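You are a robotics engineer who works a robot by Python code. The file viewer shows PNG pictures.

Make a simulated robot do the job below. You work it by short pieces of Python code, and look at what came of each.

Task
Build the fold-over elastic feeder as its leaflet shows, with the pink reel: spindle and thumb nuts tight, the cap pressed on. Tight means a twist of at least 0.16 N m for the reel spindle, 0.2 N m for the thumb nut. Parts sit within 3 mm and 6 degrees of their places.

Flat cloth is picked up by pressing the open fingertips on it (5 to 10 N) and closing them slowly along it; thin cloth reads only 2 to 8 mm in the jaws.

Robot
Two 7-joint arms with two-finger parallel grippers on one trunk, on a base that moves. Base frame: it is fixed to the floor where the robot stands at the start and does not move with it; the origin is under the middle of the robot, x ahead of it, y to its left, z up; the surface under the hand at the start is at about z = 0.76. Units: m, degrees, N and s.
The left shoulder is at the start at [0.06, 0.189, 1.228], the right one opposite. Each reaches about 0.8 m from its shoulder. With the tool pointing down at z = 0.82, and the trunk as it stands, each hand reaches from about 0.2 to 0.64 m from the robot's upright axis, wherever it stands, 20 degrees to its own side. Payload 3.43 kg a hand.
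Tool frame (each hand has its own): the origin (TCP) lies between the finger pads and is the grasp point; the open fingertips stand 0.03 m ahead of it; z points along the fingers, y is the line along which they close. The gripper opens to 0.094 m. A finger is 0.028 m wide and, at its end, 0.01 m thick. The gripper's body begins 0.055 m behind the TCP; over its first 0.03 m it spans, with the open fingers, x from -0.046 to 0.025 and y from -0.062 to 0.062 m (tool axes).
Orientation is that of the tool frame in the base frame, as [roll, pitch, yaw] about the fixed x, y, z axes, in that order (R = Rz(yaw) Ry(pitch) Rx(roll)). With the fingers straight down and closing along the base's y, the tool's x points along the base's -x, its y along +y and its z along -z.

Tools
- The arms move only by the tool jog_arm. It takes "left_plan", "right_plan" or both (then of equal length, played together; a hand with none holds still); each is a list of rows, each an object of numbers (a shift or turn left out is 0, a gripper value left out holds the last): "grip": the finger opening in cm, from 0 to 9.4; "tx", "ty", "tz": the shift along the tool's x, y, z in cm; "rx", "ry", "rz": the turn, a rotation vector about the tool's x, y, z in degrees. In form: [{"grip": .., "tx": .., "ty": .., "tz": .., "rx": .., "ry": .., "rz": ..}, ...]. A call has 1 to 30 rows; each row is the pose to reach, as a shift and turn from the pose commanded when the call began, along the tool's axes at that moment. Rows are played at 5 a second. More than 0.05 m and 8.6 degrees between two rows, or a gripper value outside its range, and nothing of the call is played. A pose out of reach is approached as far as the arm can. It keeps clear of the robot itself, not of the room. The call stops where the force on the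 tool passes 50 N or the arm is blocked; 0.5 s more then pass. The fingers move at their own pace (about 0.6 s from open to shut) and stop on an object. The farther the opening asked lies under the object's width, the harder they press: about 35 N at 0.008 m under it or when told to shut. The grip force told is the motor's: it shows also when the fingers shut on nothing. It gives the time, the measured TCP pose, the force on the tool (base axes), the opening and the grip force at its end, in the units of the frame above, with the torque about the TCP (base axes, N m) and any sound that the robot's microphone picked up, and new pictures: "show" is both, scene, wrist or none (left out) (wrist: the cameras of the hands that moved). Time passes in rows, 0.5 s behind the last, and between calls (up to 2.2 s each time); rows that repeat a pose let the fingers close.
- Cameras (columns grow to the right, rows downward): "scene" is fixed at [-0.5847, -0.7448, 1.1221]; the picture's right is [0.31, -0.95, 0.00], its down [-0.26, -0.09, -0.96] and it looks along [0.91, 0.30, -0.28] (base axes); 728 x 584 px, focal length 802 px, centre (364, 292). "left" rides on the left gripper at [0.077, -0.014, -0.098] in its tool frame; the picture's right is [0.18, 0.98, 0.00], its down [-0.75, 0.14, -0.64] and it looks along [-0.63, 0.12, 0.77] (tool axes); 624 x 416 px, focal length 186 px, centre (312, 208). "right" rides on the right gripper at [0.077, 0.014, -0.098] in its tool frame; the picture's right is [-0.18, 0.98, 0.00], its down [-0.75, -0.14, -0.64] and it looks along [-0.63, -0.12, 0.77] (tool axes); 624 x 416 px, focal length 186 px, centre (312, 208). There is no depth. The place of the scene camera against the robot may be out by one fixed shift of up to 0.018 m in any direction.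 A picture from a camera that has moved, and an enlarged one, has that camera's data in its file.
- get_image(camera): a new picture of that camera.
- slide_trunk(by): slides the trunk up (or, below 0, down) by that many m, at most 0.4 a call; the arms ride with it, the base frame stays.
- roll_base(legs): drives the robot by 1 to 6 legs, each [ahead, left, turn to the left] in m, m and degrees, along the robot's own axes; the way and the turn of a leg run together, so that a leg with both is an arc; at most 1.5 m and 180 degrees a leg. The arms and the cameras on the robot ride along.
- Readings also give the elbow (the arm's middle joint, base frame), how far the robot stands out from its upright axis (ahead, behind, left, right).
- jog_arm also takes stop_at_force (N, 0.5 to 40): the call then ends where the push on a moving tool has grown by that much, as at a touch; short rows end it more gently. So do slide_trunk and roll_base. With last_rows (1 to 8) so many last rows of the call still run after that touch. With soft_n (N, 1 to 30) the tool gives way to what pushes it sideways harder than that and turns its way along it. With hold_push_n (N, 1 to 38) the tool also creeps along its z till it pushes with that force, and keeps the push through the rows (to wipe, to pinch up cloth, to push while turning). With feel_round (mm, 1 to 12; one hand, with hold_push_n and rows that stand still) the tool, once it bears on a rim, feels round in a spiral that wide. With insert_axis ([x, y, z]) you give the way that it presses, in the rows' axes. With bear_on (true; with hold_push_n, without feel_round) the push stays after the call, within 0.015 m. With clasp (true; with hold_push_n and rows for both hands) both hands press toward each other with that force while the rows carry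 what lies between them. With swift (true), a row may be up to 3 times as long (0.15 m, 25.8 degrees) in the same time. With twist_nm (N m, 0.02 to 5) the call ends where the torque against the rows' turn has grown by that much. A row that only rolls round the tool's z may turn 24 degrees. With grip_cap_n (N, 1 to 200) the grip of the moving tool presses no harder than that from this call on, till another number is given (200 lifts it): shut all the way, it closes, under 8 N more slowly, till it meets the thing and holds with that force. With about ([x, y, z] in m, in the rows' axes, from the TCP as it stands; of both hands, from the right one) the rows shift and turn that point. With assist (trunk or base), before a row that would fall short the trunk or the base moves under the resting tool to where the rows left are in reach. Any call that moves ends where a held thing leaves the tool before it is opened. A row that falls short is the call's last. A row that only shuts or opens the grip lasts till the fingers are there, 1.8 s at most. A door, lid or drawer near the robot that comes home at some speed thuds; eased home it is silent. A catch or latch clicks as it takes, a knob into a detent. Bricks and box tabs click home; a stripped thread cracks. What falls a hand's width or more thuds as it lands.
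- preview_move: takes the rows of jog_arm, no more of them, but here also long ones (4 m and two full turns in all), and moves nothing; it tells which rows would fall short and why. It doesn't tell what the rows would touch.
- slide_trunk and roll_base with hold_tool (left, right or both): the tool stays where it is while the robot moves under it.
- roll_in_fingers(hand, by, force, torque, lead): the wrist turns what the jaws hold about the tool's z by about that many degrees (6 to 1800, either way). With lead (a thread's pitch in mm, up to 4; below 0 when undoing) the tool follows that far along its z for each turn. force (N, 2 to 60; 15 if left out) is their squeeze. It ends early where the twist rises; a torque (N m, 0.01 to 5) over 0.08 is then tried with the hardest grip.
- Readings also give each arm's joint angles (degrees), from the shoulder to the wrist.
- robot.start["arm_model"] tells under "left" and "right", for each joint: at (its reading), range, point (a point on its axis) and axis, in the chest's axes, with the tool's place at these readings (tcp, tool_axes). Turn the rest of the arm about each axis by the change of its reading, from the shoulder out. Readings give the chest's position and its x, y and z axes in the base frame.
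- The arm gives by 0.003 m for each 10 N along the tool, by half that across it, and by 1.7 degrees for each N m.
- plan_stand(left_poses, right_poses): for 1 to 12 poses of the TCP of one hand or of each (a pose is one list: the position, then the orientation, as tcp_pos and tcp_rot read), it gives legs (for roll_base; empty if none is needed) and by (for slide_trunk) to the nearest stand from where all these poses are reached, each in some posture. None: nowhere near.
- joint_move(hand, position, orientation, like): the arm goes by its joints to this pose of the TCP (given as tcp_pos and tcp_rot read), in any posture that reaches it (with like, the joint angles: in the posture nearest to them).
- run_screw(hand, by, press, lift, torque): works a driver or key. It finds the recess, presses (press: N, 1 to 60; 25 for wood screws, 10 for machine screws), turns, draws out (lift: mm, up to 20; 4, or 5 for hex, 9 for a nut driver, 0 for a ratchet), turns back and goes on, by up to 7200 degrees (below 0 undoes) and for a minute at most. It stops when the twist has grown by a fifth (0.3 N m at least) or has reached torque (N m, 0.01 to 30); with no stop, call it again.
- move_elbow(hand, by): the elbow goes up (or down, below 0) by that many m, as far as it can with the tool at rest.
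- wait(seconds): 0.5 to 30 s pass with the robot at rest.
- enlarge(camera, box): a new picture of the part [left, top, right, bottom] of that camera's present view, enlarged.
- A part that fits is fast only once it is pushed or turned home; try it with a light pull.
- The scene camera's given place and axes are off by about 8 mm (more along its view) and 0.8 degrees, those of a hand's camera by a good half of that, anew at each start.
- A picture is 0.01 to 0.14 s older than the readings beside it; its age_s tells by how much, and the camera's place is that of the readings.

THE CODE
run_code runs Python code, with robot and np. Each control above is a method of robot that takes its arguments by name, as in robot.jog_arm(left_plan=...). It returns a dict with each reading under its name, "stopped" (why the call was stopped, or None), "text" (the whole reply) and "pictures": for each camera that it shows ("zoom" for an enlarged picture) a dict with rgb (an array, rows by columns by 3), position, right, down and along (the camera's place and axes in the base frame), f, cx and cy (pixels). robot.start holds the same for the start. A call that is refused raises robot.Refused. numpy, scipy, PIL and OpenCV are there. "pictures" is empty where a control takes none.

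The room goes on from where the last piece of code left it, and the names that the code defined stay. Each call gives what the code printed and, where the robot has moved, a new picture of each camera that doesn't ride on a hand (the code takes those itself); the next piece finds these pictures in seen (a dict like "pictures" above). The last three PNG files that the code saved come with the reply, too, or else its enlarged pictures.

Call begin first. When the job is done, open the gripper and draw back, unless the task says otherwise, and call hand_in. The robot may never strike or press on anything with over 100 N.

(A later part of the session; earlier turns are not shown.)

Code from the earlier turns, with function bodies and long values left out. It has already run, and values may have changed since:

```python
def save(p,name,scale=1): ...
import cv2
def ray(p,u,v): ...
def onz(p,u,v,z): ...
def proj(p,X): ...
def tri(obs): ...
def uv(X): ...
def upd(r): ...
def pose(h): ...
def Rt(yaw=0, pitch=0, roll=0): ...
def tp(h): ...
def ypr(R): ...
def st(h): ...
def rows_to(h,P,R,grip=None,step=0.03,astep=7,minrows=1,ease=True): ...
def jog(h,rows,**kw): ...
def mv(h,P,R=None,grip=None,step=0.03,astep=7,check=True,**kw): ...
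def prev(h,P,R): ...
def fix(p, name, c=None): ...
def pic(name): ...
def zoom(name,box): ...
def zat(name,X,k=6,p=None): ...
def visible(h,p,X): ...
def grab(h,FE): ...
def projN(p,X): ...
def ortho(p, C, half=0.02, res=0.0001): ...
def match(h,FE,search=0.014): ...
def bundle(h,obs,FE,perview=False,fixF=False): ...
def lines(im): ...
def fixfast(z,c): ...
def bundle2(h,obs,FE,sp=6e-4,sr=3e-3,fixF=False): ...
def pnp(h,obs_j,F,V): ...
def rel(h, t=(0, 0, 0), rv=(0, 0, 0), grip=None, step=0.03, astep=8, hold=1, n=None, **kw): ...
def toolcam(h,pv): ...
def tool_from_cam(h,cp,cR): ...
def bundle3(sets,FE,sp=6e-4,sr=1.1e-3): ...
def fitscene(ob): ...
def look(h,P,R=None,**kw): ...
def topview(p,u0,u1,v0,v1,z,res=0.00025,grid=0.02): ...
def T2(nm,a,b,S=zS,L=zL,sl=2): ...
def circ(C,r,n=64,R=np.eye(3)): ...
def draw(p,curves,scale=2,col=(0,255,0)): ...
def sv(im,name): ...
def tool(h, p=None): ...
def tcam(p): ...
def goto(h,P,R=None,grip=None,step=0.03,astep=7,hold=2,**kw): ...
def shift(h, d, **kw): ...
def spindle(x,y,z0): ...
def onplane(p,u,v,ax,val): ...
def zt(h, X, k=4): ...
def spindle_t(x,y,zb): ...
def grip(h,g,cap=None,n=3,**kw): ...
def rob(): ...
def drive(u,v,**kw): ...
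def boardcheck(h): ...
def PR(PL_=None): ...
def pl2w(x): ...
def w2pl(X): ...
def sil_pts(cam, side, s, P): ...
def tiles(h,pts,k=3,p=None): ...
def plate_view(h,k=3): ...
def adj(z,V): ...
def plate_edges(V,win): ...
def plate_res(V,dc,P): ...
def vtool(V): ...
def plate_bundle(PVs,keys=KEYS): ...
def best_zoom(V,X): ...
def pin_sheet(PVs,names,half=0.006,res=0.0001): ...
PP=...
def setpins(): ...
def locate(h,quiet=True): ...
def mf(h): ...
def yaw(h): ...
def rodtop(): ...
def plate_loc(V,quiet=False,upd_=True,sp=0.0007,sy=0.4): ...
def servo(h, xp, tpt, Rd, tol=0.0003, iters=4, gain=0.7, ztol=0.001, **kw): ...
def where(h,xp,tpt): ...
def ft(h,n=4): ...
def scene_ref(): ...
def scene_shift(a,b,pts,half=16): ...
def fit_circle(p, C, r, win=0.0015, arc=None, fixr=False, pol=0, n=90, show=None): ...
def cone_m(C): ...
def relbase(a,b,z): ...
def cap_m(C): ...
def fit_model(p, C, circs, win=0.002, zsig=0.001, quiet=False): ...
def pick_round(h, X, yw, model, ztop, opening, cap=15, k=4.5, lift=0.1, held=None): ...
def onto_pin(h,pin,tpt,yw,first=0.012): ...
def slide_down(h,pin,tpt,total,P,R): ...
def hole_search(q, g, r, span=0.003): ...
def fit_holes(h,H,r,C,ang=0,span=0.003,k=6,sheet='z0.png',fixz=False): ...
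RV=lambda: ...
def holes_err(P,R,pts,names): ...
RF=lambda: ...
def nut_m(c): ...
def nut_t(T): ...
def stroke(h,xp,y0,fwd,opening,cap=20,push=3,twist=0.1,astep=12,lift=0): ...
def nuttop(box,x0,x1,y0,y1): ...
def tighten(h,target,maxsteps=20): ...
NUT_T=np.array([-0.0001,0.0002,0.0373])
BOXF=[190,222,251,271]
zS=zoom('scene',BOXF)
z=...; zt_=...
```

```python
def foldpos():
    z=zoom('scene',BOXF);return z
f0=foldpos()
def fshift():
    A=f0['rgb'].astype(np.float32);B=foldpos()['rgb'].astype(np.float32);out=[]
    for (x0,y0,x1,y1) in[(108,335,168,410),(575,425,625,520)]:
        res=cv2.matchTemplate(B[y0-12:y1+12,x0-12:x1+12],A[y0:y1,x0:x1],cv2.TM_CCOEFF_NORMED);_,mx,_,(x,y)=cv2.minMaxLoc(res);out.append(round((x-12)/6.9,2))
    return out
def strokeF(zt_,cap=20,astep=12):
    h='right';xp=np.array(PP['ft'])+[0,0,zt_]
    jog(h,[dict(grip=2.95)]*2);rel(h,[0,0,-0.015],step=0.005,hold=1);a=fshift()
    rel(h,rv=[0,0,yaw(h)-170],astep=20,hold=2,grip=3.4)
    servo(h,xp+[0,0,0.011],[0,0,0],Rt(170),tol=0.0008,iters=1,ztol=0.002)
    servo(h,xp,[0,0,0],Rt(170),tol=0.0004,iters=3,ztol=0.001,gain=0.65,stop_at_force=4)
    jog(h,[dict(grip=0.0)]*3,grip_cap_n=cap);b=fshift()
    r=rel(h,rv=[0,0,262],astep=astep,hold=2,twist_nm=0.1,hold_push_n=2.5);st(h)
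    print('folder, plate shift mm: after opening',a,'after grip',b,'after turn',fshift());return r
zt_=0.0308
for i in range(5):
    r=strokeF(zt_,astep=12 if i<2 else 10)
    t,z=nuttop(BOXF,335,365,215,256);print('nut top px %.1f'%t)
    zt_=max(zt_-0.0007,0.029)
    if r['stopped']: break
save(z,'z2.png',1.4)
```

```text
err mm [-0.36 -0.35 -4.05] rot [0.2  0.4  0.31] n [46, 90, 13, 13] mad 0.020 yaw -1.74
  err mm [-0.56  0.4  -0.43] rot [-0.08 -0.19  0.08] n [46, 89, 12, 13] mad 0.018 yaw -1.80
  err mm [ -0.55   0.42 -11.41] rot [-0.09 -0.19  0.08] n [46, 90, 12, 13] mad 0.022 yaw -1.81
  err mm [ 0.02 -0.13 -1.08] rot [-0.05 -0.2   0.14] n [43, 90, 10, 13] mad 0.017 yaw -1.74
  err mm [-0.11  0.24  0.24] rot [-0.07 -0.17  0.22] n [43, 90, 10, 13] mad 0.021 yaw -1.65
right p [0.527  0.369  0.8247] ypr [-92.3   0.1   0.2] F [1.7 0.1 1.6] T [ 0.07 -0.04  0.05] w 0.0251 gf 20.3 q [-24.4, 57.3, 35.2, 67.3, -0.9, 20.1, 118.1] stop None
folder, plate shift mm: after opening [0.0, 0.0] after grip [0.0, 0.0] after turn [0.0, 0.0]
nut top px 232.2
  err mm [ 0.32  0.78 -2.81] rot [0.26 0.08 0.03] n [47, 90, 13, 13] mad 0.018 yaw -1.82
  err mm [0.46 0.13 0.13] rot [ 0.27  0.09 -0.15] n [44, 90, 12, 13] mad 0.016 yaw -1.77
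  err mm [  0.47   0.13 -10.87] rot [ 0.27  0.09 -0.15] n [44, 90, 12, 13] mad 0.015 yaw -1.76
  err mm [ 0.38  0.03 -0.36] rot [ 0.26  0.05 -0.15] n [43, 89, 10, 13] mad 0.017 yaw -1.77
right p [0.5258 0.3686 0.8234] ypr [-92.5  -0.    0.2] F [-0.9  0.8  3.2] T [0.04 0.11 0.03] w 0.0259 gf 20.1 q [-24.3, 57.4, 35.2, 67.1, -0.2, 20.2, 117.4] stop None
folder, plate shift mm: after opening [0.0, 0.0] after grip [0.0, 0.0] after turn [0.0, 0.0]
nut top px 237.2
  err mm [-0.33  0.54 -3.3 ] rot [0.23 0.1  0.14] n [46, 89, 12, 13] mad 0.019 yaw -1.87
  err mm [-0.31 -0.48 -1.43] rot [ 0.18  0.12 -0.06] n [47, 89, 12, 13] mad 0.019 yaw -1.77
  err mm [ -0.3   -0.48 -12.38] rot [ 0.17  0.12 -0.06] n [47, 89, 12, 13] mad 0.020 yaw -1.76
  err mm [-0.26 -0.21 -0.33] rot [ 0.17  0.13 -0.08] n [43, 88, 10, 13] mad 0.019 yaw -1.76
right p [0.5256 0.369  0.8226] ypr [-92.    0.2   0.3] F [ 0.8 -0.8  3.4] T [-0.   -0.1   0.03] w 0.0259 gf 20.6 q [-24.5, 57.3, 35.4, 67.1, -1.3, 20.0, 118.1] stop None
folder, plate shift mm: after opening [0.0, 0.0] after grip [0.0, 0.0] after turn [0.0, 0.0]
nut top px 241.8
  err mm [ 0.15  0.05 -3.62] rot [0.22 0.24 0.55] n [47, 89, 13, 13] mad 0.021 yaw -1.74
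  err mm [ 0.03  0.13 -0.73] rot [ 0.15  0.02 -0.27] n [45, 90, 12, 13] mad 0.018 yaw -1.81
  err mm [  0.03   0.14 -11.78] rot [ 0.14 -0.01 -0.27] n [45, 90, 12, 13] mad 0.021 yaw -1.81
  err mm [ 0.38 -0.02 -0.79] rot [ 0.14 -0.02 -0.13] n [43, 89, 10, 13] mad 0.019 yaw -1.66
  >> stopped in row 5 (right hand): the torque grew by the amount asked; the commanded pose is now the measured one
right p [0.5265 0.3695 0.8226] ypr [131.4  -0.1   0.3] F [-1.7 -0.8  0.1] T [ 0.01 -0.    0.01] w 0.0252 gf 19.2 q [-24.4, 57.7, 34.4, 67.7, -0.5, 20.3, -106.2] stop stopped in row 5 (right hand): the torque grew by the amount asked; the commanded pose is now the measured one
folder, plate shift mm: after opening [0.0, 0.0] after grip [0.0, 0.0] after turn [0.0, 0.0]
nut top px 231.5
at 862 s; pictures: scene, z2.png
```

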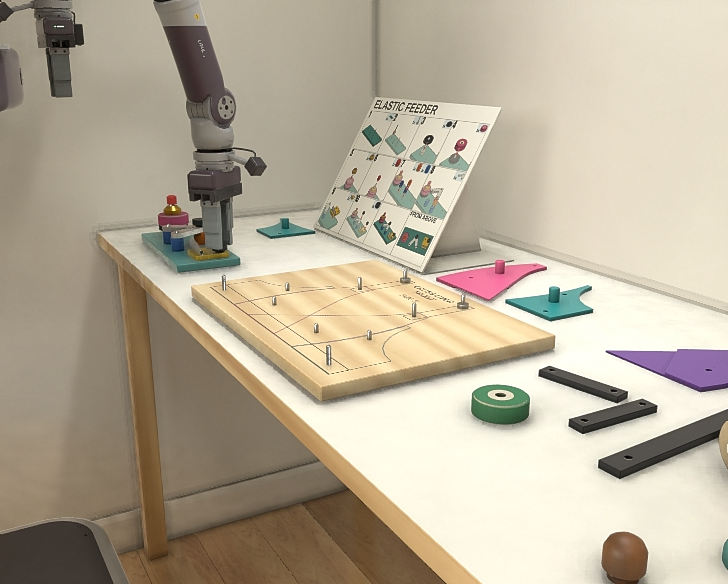

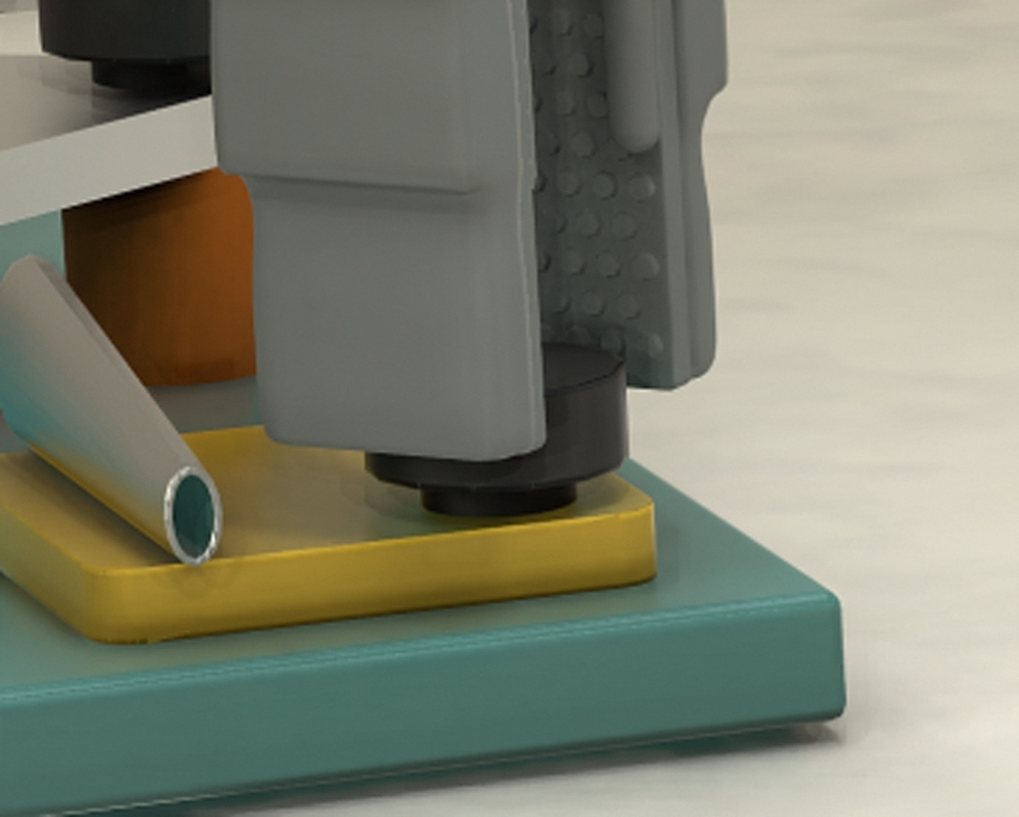

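```python
grip('right',0,cap=35,n=3)
T=tighten('right',0.29,18);print(fshift())
zS=zoom('scene',BOXF);save(zS,'z2.png',1.4)
z,q=zt('right',[0,0,0.03],3);save(z,'z1.png',1.5)
```

```text
right p [0.5266 0.3696 0.8226] ypr [131.8  -0.2   0.3] F [ 1.4 -0.5 -0.4] T [ 0.02 -0.05  0.01] w 0.025 gf 34.4 q [-24.5, 57.7, 34.4, 67.7, -0.7, 20.3, -106.0] stop None
  F [ 2.4  -0.76  2.22] T [-0.026  0.016  0.07 ] yaw 126.4 w 0.0251 gf 33.9
  F [ 2.72 -0.59  2.16] T [-0.08   0.166  0.062] yaw 121.7 w 0.0251 gf 34.7
  F [ 2.56 -0.97  2.42] T [-0.028  0.123  0.037] yaw 116.5 w 0.0251 gf 34.2
  F [ 2.67 -0.92  2.46] T [-0.034  0.144  0.057] yaw 111.3 w 0.0251 gf 33.9
  F [ 2.5  -2.35  0.26] T [-0.079  0.104  0.04 ] yaw 106.4 w 0.0251 gf 34.2
  F [ 2.29 -3.16  0.43] T [-0.044  0.118  0.062] yaw 101.5 w 0.0251 gf 34.3
  F [-1.51  1.5   0.2 ] T [ 0.011 -0.08   0.057] yaw 96.6 w 0.0251 gf 34.0
  F [-2.13  1.47 -0.1 ] T [ 0.012 -0.016  0.072] yaw 91.5 w 0.0251 gf 34.0
  F [-2.11  1.17  0.02] T [ 0.023 -0.006  0.06 ] yaw 86.6 w 0.0251 gf 33.9
  F [-2.05  1.24  0.09] T [ 0.025 -0.008  0.062] yaw 81.6 w 0.0251 gf 34.1
  F [-0.58  0.5  -0.  ] T [0.112 0.226 0.067] yaw 76.4 w 0.0251 gf 33.9
  F [-1.74  1.25  0.12] T [0.039 0.006 0.088] yaw 71.8 w 0.0251 gf 33.7
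  F [-0.29  0.2   0.07] T [0.163 0.191 0.09 ] yaw 66.7 w 0.0251 gf 34.0
  F [ 2.22 -0.94 -0.06] T [ 0.017 -0.032  0.105] yaw 61.5 w 0.0251 gf 33.7
  F [ 2.42 -0.47  0.09] T [-0.008 -0.067  0.07 ] yaw 59.4 w 0.0251 gf 34.2
  F [ 2.33 -0.69 -0.04] T [ 0.026 -0.031  0.1  ] yaw 54.7 w 0.0251 gf 33.6
  F [ 2.49 -0.87 -0.06] T [ 0.044 -0.01   0.072] yaw 52.8 w 0.0251 gf 33.9
  F [ 2.09 -1.23  2.43] T [ 0.037 -0.01   0.088] yaw 47.7 w 0.0251 gf 33.8
[-0.43, 0.0]
at 912 s; pictures: scene, z2.png, z1.png
```

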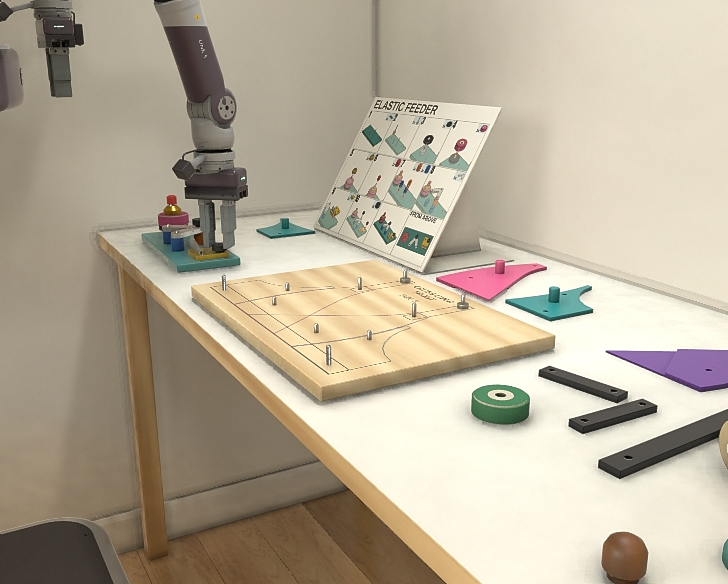

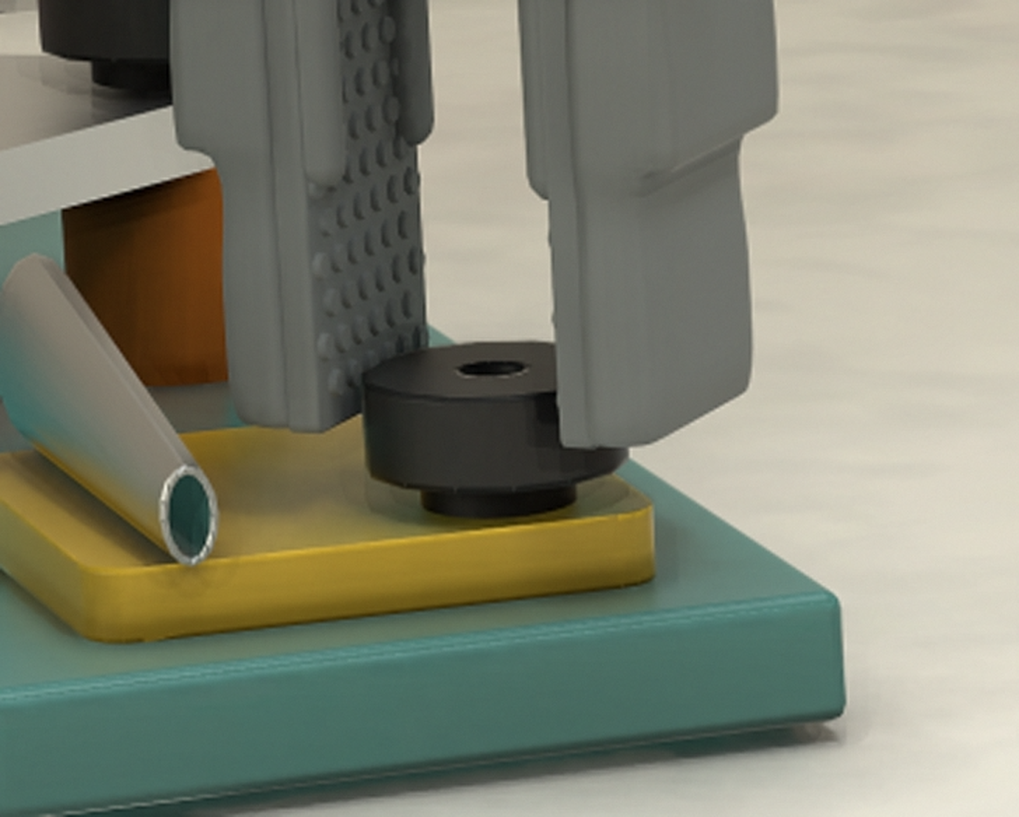

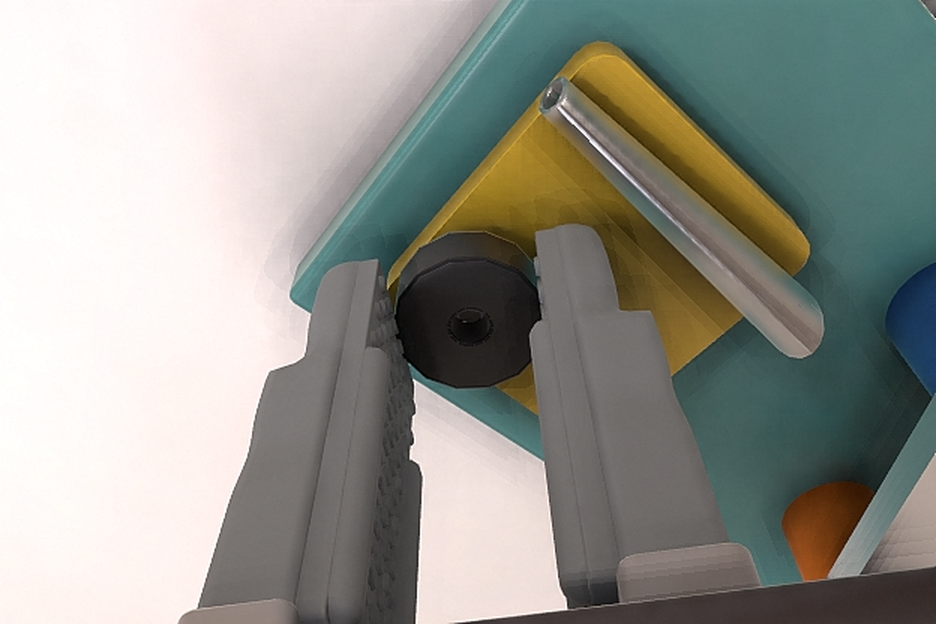

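```python
def tighten(h,target,maxsteps=20,big=5):
    ref=scene_ref();pts=[pl2w([-0.055,0.14,-0.004]),pl2w([-0.055,-0.14,-0.006])];last=0
    for i in range(maxsteps):
        a=2 if last>0.15 else big
        r=rel(h,rv=[0,0,a],n=2,hold=1)
        F,T=ft(h,4);sh=scene_shift(ref,scene_ref(),pts);last=T[2]
        if abs(sh).max()>0.1: print('     plate shift',sh)
        if T[2]>target or abs(sh).max()>1.5 or 'heard' in r['text']: break
    return T[2]
T=tighten('right',0.30,16);print(fshift())
zS=zoom('scene',BOXF);save(zS,'z2.png',1.4)
z,q=zt('right',[0,0,0.03],3);save(z,'z1.png',1.5)
```

```text
F [ 2.58 -0.78  0.1 ] T [ 0.005 -0.037  0.092] yaw 42.6 w 0.0251 gf 33.9
  F [ 2.56 -0.88  0.2 ] T [-0.013 -0.055  0.09 ] yaw 37.7 w 0.0251 gf 33.7
  F [ 2.65 -1.02 -0.08] T [ 0.026 -0.041  0.097] yaw 32.5 w 0.0251 gf 33.8
  F [ 2.38 -0.76  0.03] T [ 0.009 -0.071  0.13 ] yaw 27.5 w 0.0251 gf 33.5
  F [ 2.37 -0.85  0.04] T [ 0.022 -0.048  0.102] yaw 22.7 w 0.0251 gf 33.6
  F [ 2.16 -0.17 -0.  ] T [-0.076 -0.08   0.115] yaw 17.7 w 0.0251 gf 33.7
  F [ 2.42 -0.45  0.01] T [-0.072 -0.059  0.11 ] yaw 12.5 w 0.0251 gf 34.2
  F [ 2.33 -0.68  0.3 ] T [-0.005 -0.074  0.105] yaw 7.8 w 0.0251 gf 34.2
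  F [ 2.06 -0.62  0.06] T [ 0.046 -0.073  0.12 ] yaw 2.6 w 0.0251 gf 33.9
  F [ 1.81 -3.71  0.43] T [ 0.058 -0.1    0.152] yaw -2.3 w 0.0251 gf 33.9
  F [ 1.89 -3.18 -0.02] T [ 0.077 -0.116  0.12 ] yaw -4.5 w 0.0251 gf 34.1
  F [ 1.42 -3.12  0.62] T [ 0.021 -0.087  0.148] yaw -9.4 w 0.0251 gf 34.7
  F [ 0.84 -3.5   0.61] T [-0.032 -0.075  0.132] yaw -14.4 w 0.0251 gf 34.2
  F [ 0.58 -3.08  0.47] T [ 0.033 -0.11   0.135] yaw -19.5 w 0.025 gf 34.5
  F [-1.84 -1.03 -0.08] T [-0.17  0.18  0.15] yaw -24.4 w 0.025 gf 33.9
  F [ 1.5  -0.92  0.58] T [-0.026 -0.045  0.175] yaw -29.6 w 0.025 gf 34.0
[-0.87, -0.14]
at 956 s; pictures: scene, z2.png, z1.png
```

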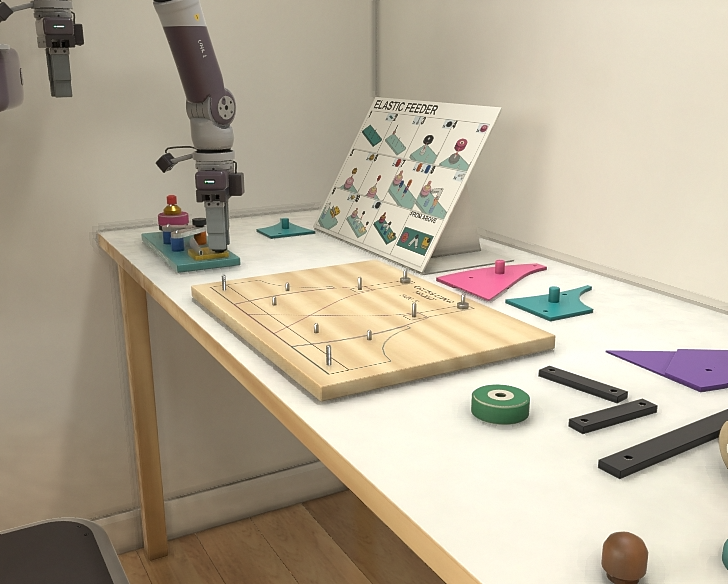

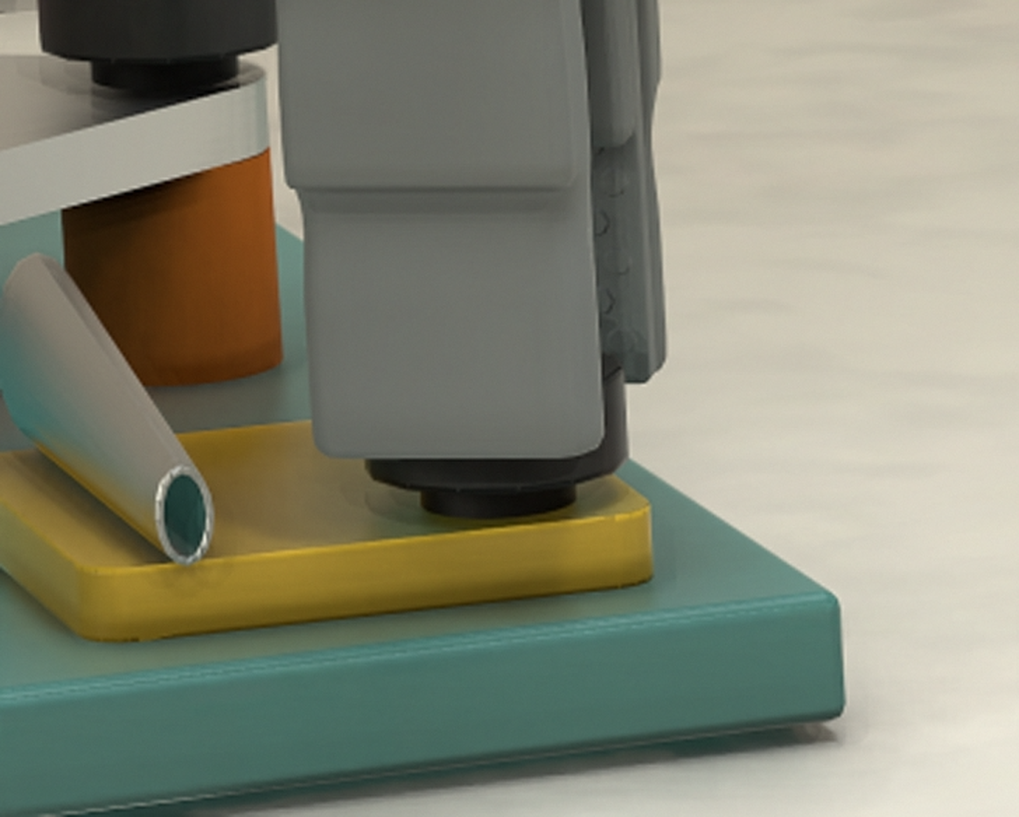

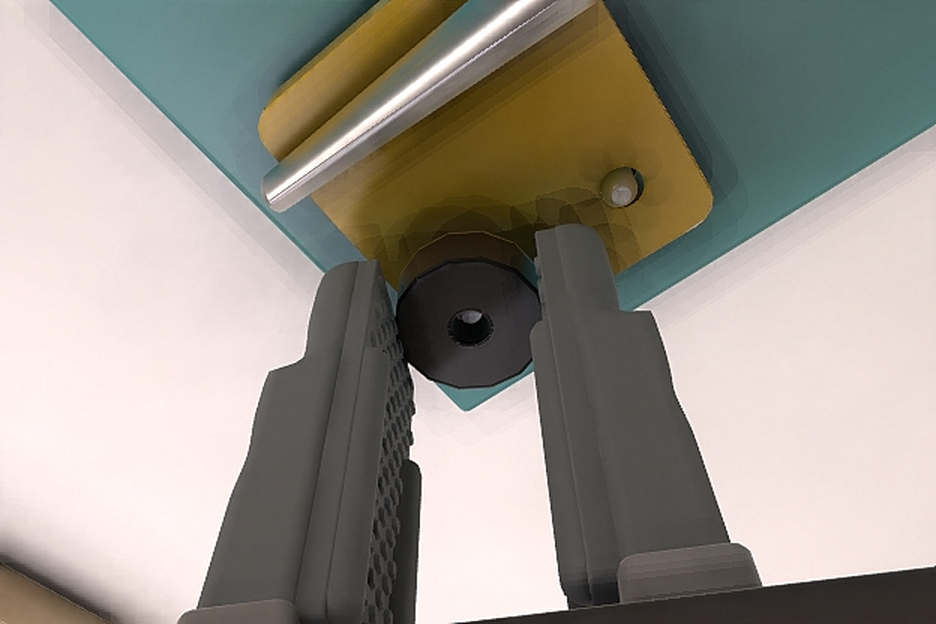

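```python
import inspect
print(tp('right'), yaw('right'))
print(ft('right',4))
```

```text
(array([0.526 , 0.3691, 0.8223]), array([[-0.8695,  0.494 ,  0.0004],
       [ 0.4939,  0.8695, -0.0063],
       [-0.0035, -0.0052, -1.    ]])) -29.600000000000005
  F [ 2.08 -0.78  0.74] T [-0.02  -0.054  0.142] yaw -29.6 w 0.025 gf 34.8
(array([ 2.0775, -0.785 ,  0.7375]), array([-0.0205, -0.0544,  0.1425]))
at 958 s; pictures: scene
```

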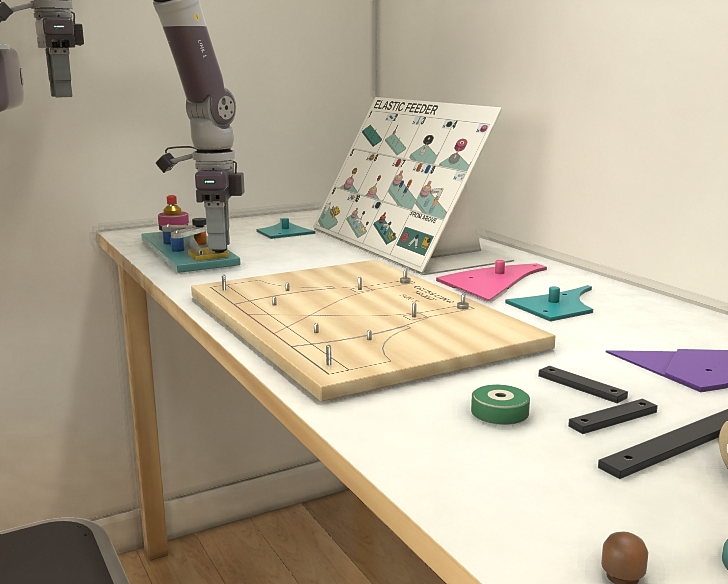

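```python
print(fshift())
tighten('right',0.30,maxsteps=6,big=4)
print(fshift())
zoom('scene',BOXF)
```

```text
[-0.87, -0.14]
  F [ 1.02 -2.44  1.03] T [-0.108 -0.003  0.17 ] yaw -33.4 w 0.0251 gf 34.7
  F [ 1.24 -2.58  0.18] T [-0.238  0.135  0.192] yaw -35.3 w 0.0251 gf 34.3
  F [-2.11 -1.72  0.62] T [-0.103  0.143  0.178] yaw -37.3 w 0.0251 gf 34.9
  F [-1.25 -3.77  0.22] T [-0.045 -0.022  0.2  ] yaw -39.3 w 0.0252 gf 34.7
  F [-0.98  0.78 -0.04] T [0.027 0.033 0.185] yaw -41.3 w 0.0252 gf 34.9
  F [ 1.77 -0.82  0.68] T [-0.008 -0.053  0.16 ] yaw -43.3 w 0.025 gf 35.2
[-1.01, -0.14]
at 975 s; pictures: scene, 2421_zoom.png, 2422_zoom.png, 2423_zoom.png
```

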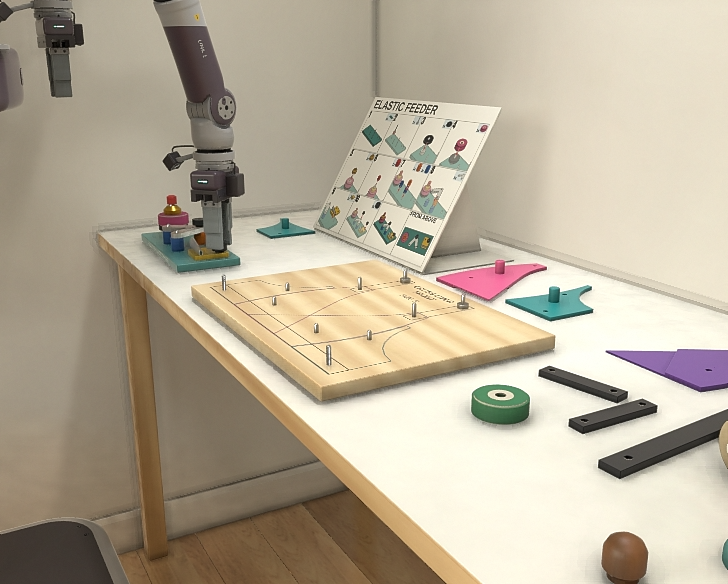

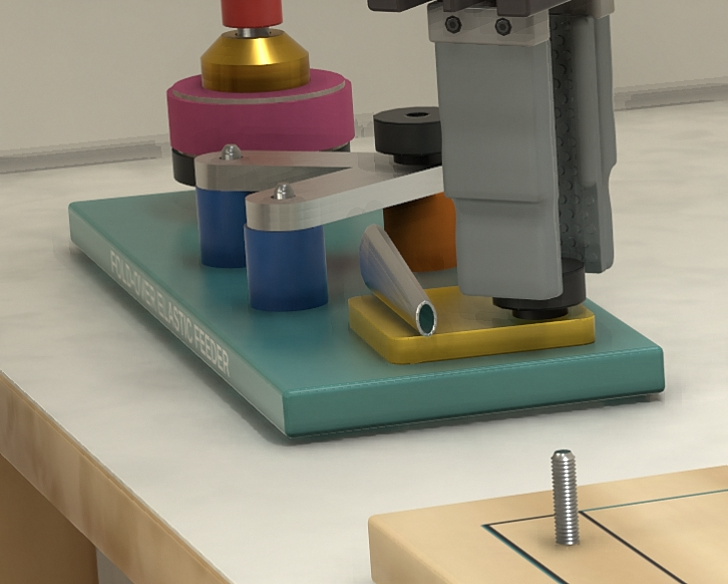

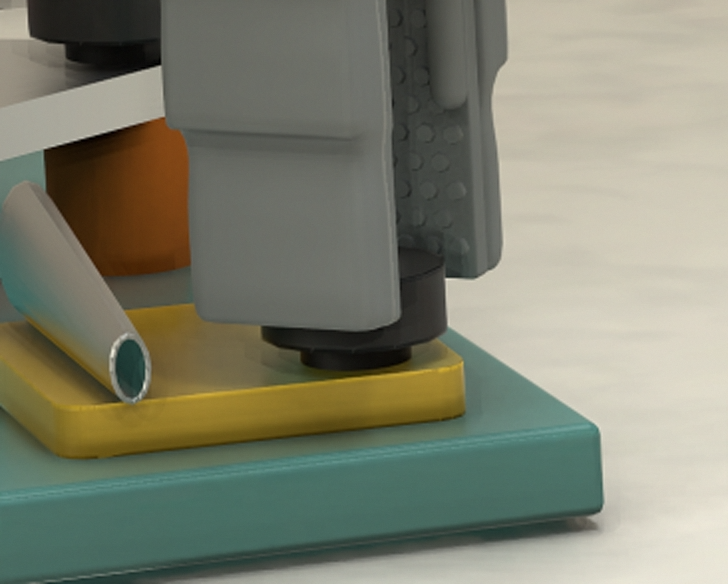

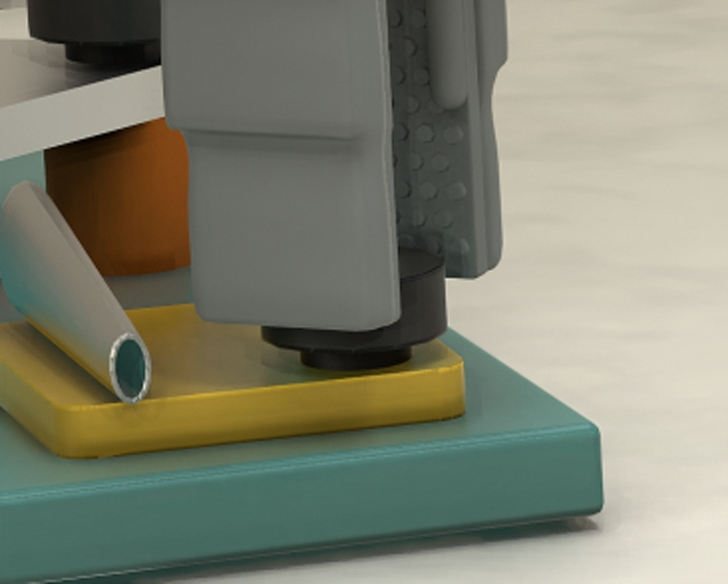

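```python
LOG=[]
def tstep(h,a,n=3):
    r=rel(h,rv=[0,0,a],n=2,hold=1)
    F,T=ft(h,n);LOG.append((yaw(h),T[2]))
    if 'heard' in r['text']: print(r['text'])
    return F,T,r
for i in range(9):
    F,T,r=tstep('right',5)
    if T[2]>0.30 or 'heard' in r['text'] or np.linalg.norm(F)>7: break
print(fshift())
zoom('scene',BOXF)
```

```text
F [-3.   -0.6   0.65] T [ 0.065 -0.03   0.203] yaw -48.2 w 0.0256 gf 34.9
  F [ 2.32 -0.37  0.01] T [-0.    -0.005  0.133] yaw -53.4 w 0.026 gf 34.9
  F [-1.17  1.63  0.11] T [ 0.136 -0.05   0.137] yaw -58.1 w 0.026 gf 34.3
  F [-0.8  -0.76  0.24] T [-0.021  0.031  0.113] yaw -63.3 w 0.0254 gf 35.0
  F [2.63 1.59 0.14] T [ 0.078 -0.101  0.027] yaw -68.6 w 0.025 gf 34.7
  F [2.29 2.03 0.11] T [ 0.004 -0.019  0.163] yaw -73.5 w 0.0249 gf 33.7
  F [0.85 2.43 0.1 ] T [ 0.094 -0.141  0.217] yaw -78.2 w 0.025 gf 34.3
  F [3.32 2.13 0.24] T [ 0.069 -0.081  0.233] yaw -83.2 w 0.0251 gf 34.2
  F [3.14 1.4  0.26] T [0.007 0.016 0.21 ] yaw -88.1 w 0.0253 gf 35.5
[-1.16, -0.14]
at 995 s; pictures: scene, 2461_zoom.png, 2462_zoom.png
```

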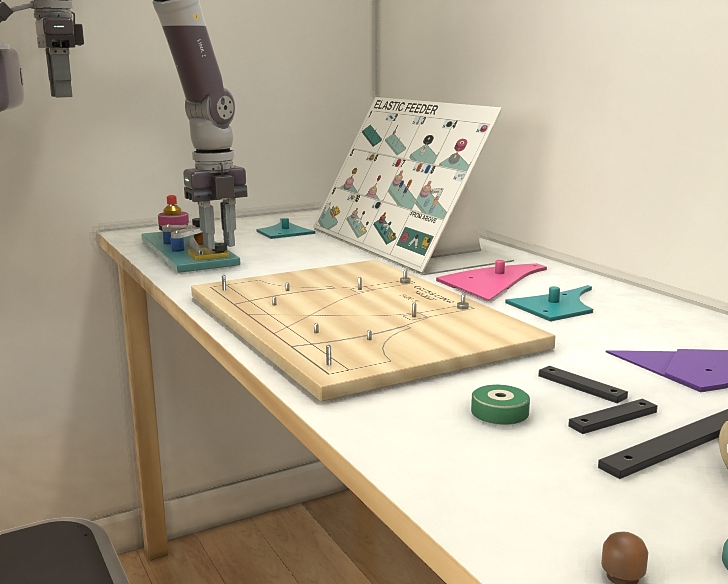

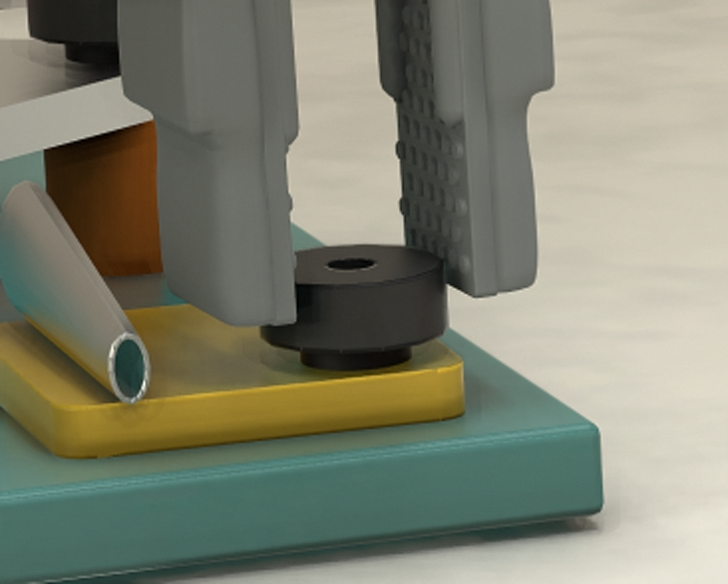

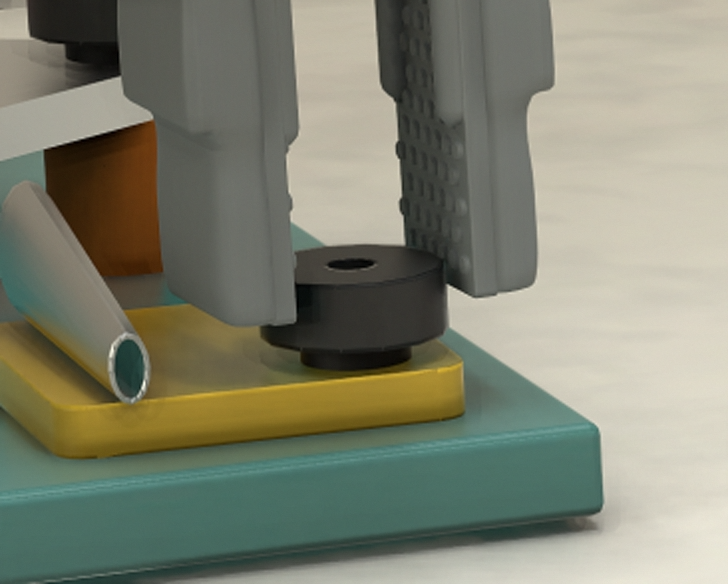

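```python
h='right'
rel(h,rv=[0,0,-2],n=1,hold=1)
jog(h,[dict(grip=2.87)]*2);rel(h,[0,0,-0.018],step=0.005,hold=1);print(fshift())
rel(h,rv=[0,0,yaw(h)-32],astep=20,hold=2,grip=3.3)
st(h)
xp=np.array(PP['ft'])+[0,0,0.029]
servo(h,xp+[0,0,0.011],[0,0,0],Rt(32),tol=0.0006,iters=2,ztol=0.002)
print(tp(h)[0],yaw(h),fshift())
zoom('scene',BOXF)
```

```text
[-1.16, -0.14]
right p [0.526  0.3693 0.8422] ypr [32.5 -0.1 -0.2] F [-0.6 -0.3 -1.3] T [ 0.    0.03 -0.01] w 0.0335 gf 0.0 q [-24.5, 54.1, 34.7, 70.3, -0.6, 20.7, -7.0] stop None
  err mm [ 1.03 -0.3  -9.06] rot [-0.36  0.28  0.5 ] n [90, 53, 38, 13] mad 0.026 yaw -1.85
  err mm [ 0.76  0.07 -0.08] rot [-0.35  0.1  -0.07] n [90, 51, 36, 13] mad 0.029 yaw -1.83
  err mm [-0.07 -0.18 -0.26] rot [ 0.33  0.25 -0.2 ] n [90, 53, 36, 14] mad 0.029 yaw -1.95
[0.5271 0.3689 0.8327] 31.900000000000002 [-1.16, -0.14]
at 1002 s; pictures: scene, 2482_zoom.png, 2483_zoom.png, 2484_zoom.png
```

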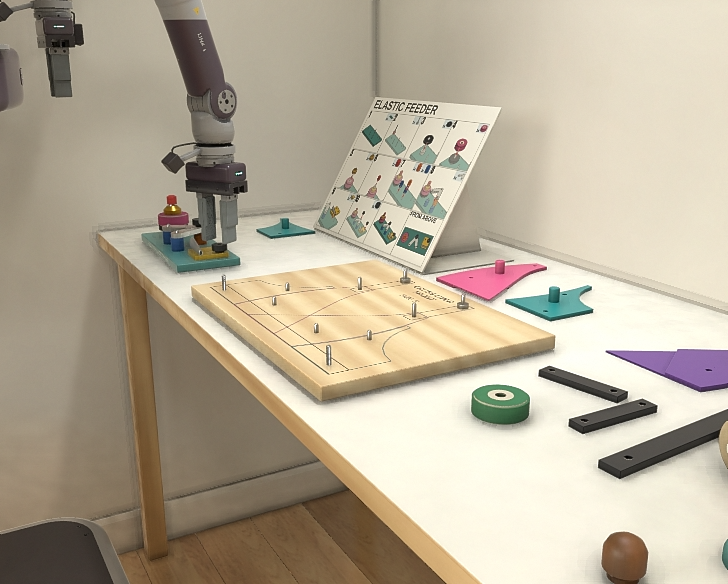

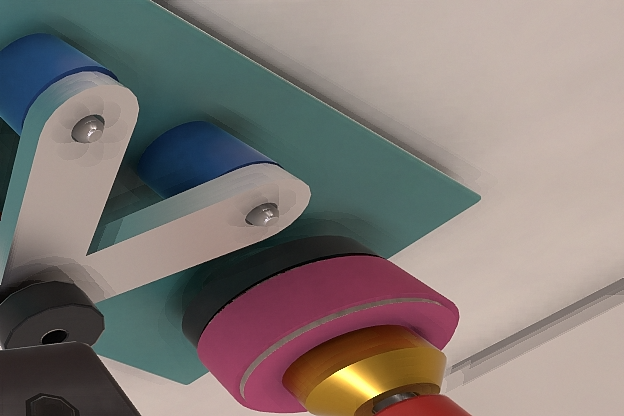

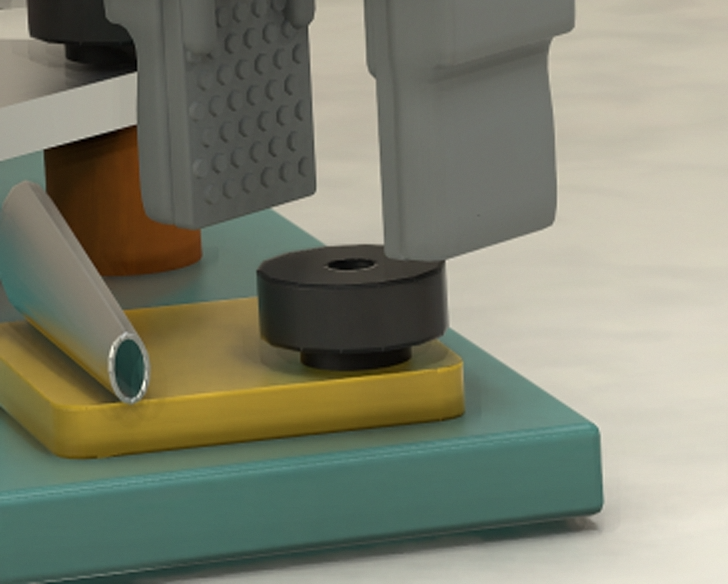

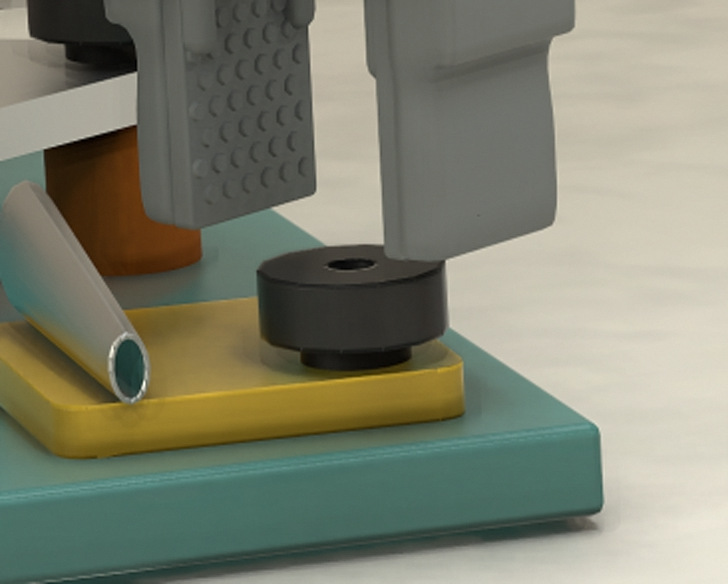

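```python
servo(h,xp+[0,0,0.011],[0,0,0],Rt(19),tol=0.0004,iters=2,ztol=0.002)
servo(h,xp+[0,0,-0.0045],[0,0,0],Rt(19),tol=0.0004,iters=3,ztol=0.001,gain=0.65,stop_at_force=4)
st(h);print(fshift())
F0,T0=ft(h,4)
zoom('scene',BOXF)
```

```text
err mm [-0.07 -0.19 -0.27] rot [ 0.35  0.21 12.79] n [90, 53, 36, 14] mad 0.029 yaw -1.96
  err mm [ 0.65 -0.08 -0.6 ] rot [0.09 0.24 0.11] n [84, 57, 34, 9] mad 0.024 yaw -1.94
  err mm [ 0.03  0.34 -0.7 ] rot [0.1  0.22 0.22] n [84, 58, 34, 9] mad 0.023 yaw -1.90
  err mm [  0.01   0.33 -16.24] rot [0.1  0.2  0.23] n [84, 58, 34, 9] mad 0.023 yaw -1.90
  err mm [-0.45  0.79 -1.17] rot [ 0.2  -0.    0.21] n [75, 51, 31, 3] mad 0.030 yaw -1.93
  err mm [-0.01 -0.38 -0.04] rot [0.14 0.02 0.16] n [75, 48, 31, 3] mad 0.021 yaw -1.98
right p [0.5263 0.3685 0.817 ] ypr [19.2 -0.1  0.2] F [0.  0.3 0.2] T [ 0.04  0.01 -0.01] w 0.0335 gf 0.1 q [-24.3, 59.0, 34.1, 67.0, 0.5, 19.9, 5.0] stop None
[-1.16, -0.14]
  F [ 0.01 -0.05  0.02] T [-0.009 -0.005  0.007] yaw 19.2 w 0.0335 gf 0.0
at 1008 s; pictures: scene, 2518_zoom.png, 2519_zoom.png, 2524_zoom.png
```

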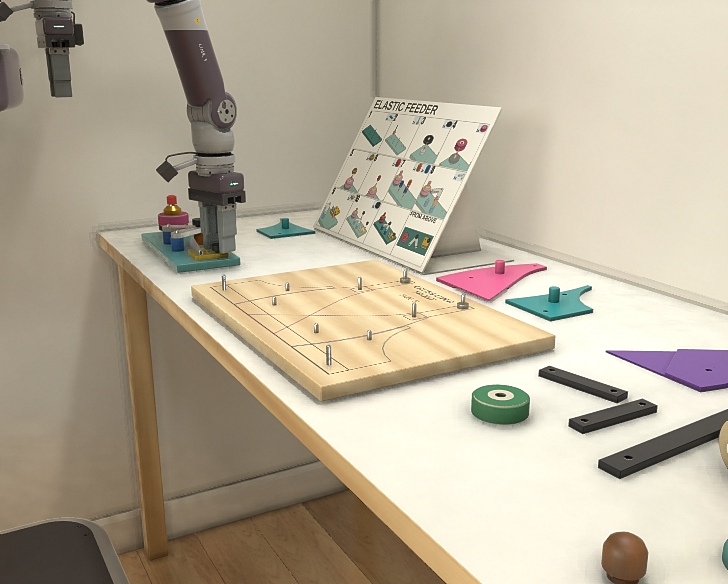

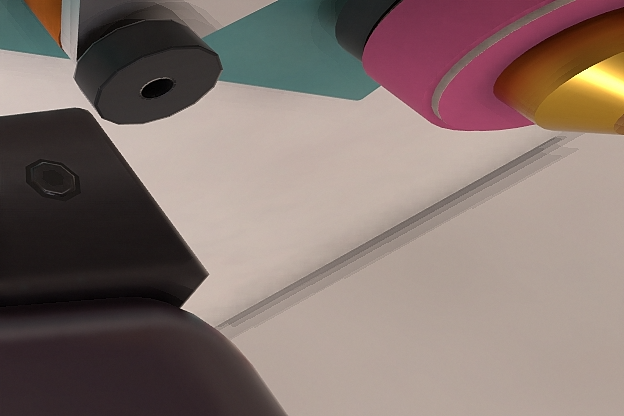

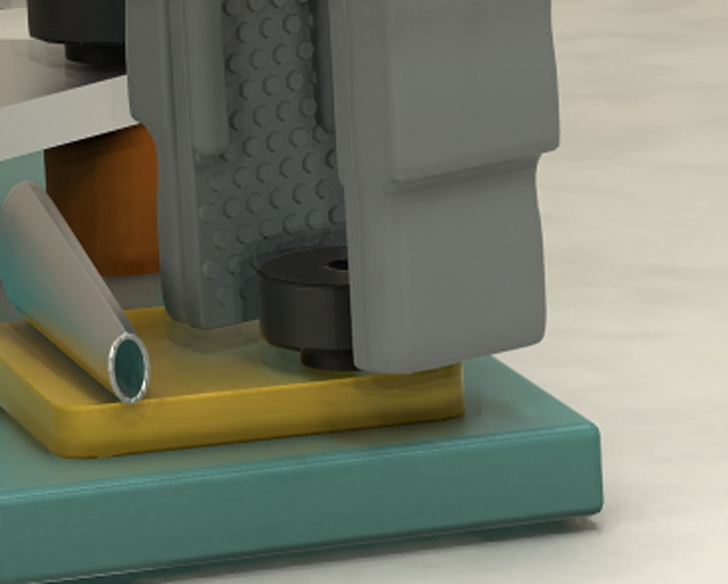

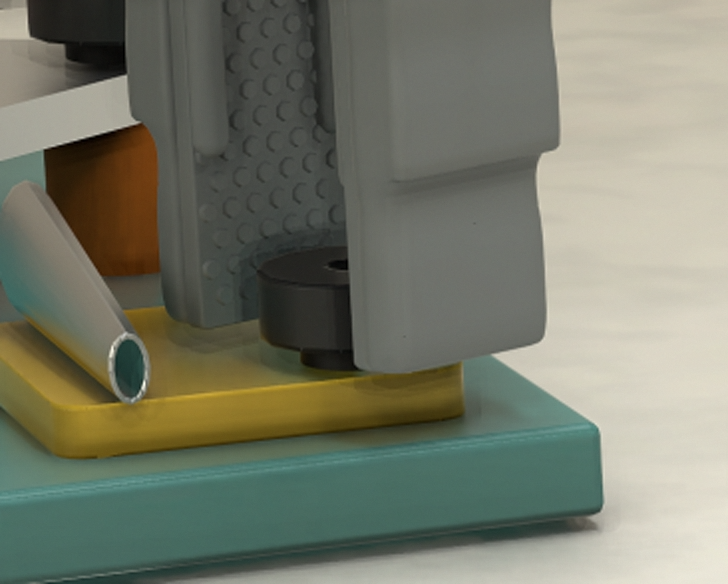

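```python
jog(h,[dict(grip=0.0)]*3,grip_cap_n=200);st(h)
F,T=ft(h,4)
last=0
for i in range(14):
    F,T,r=tstep('right',3 if last>0.15 else 4,n=4);last=T[2]
    if T[2]>0.31 or 'heard' in r['text'] or np.linalg.norm(F)>8 or yaw(h)<-28: break
print(fshift())
zoom('scene',BOXF)
```

```text
right p [0.5262 0.368  0.8172] ypr [19.3 -0.2  0.1] F [ 0.6 -3.8  0.5] T [ 0.01 -0.07 -0.02] w 0.0255 gf 35.4 q [-24.3, 58.9, 34.1, 67.1, 0.4, 19.9, 5.1] stop None
  F [ 1.37 -2.48  0.43] T [ 0.051 -0.031  0.057] yaw 19.4 w 0.0255 gf 34.8
  F [-0.7   0.98  2.62] T [ 0.032 -0.07   0.162] yaw 15.5 w 0.0258 gf 35.3
  F [ 1.82 -1.34  2.87] T [-0.04   0.024  0.18 ] yaw 12.3 w 0.0258 gf 34.8
  F [-0.42  0.53  2.86] T [0.026 0.045 0.17 ] yaw 9.2 w 0.0258 gf 34.9
  F [-0.85 -1.39  3.3 ] T [0.029 0.049 0.132] yaw 6.3 w 0.0258 gf 34.6
  F [ 1.98 -0.92  0.45] T [ 0.013 -0.067  0.14 ] yaw 2.3 w 0.0256 gf 35.0
  F [ 0.46 -3.01  0.38] T [ 0.011 -0.004  0.097] yaw -1.6 w 0.0252 gf 35.1
  F [-0.03 -3.92  2.95] T [ 0.008 -0.027  0.007] yaw -5.9 w 0.0251 gf 35.2
  F [ 1.22 -1.26  2.54] T [ 0.077 -0.058  0.07 ] yaw -9.8 w 0.0248 gf 35.3
  F [ 1.03 -0.3   0.7 ] T [ 0.033 -0.027  0.167] yaw -13.6 w 0.0248 gf 35.3
  F [-2.   -1.85  0.58] T [-0.038  0.151  0.19 ] yaw -16.3 w 0.0249 gf 34.9
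  F [-1.35  0.39  2.33] T [-0.016  0.075  0.192] yaw -19.3 w 0.025 gf 35.2
  F [ 1.48 -0.78  2.76] T [-0.039  0.011  0.205] yaw -22.6 w 0.0252 gf 35.3
  F [ 1.14 -2.49  0.94] T [-0.038 -0.033  0.212] yaw -25.4 w 0.0254 gf 35.2
  F [ 0.14 -3.31  3.12] T [-0.017 -0.044  0.33 ] yaw -28.2 w 0.0254 gf 35.4
[-1.74, -0.29]
at 1049 s; pictures: scene, 2601_zoom.png, 2602_zoom.png
```

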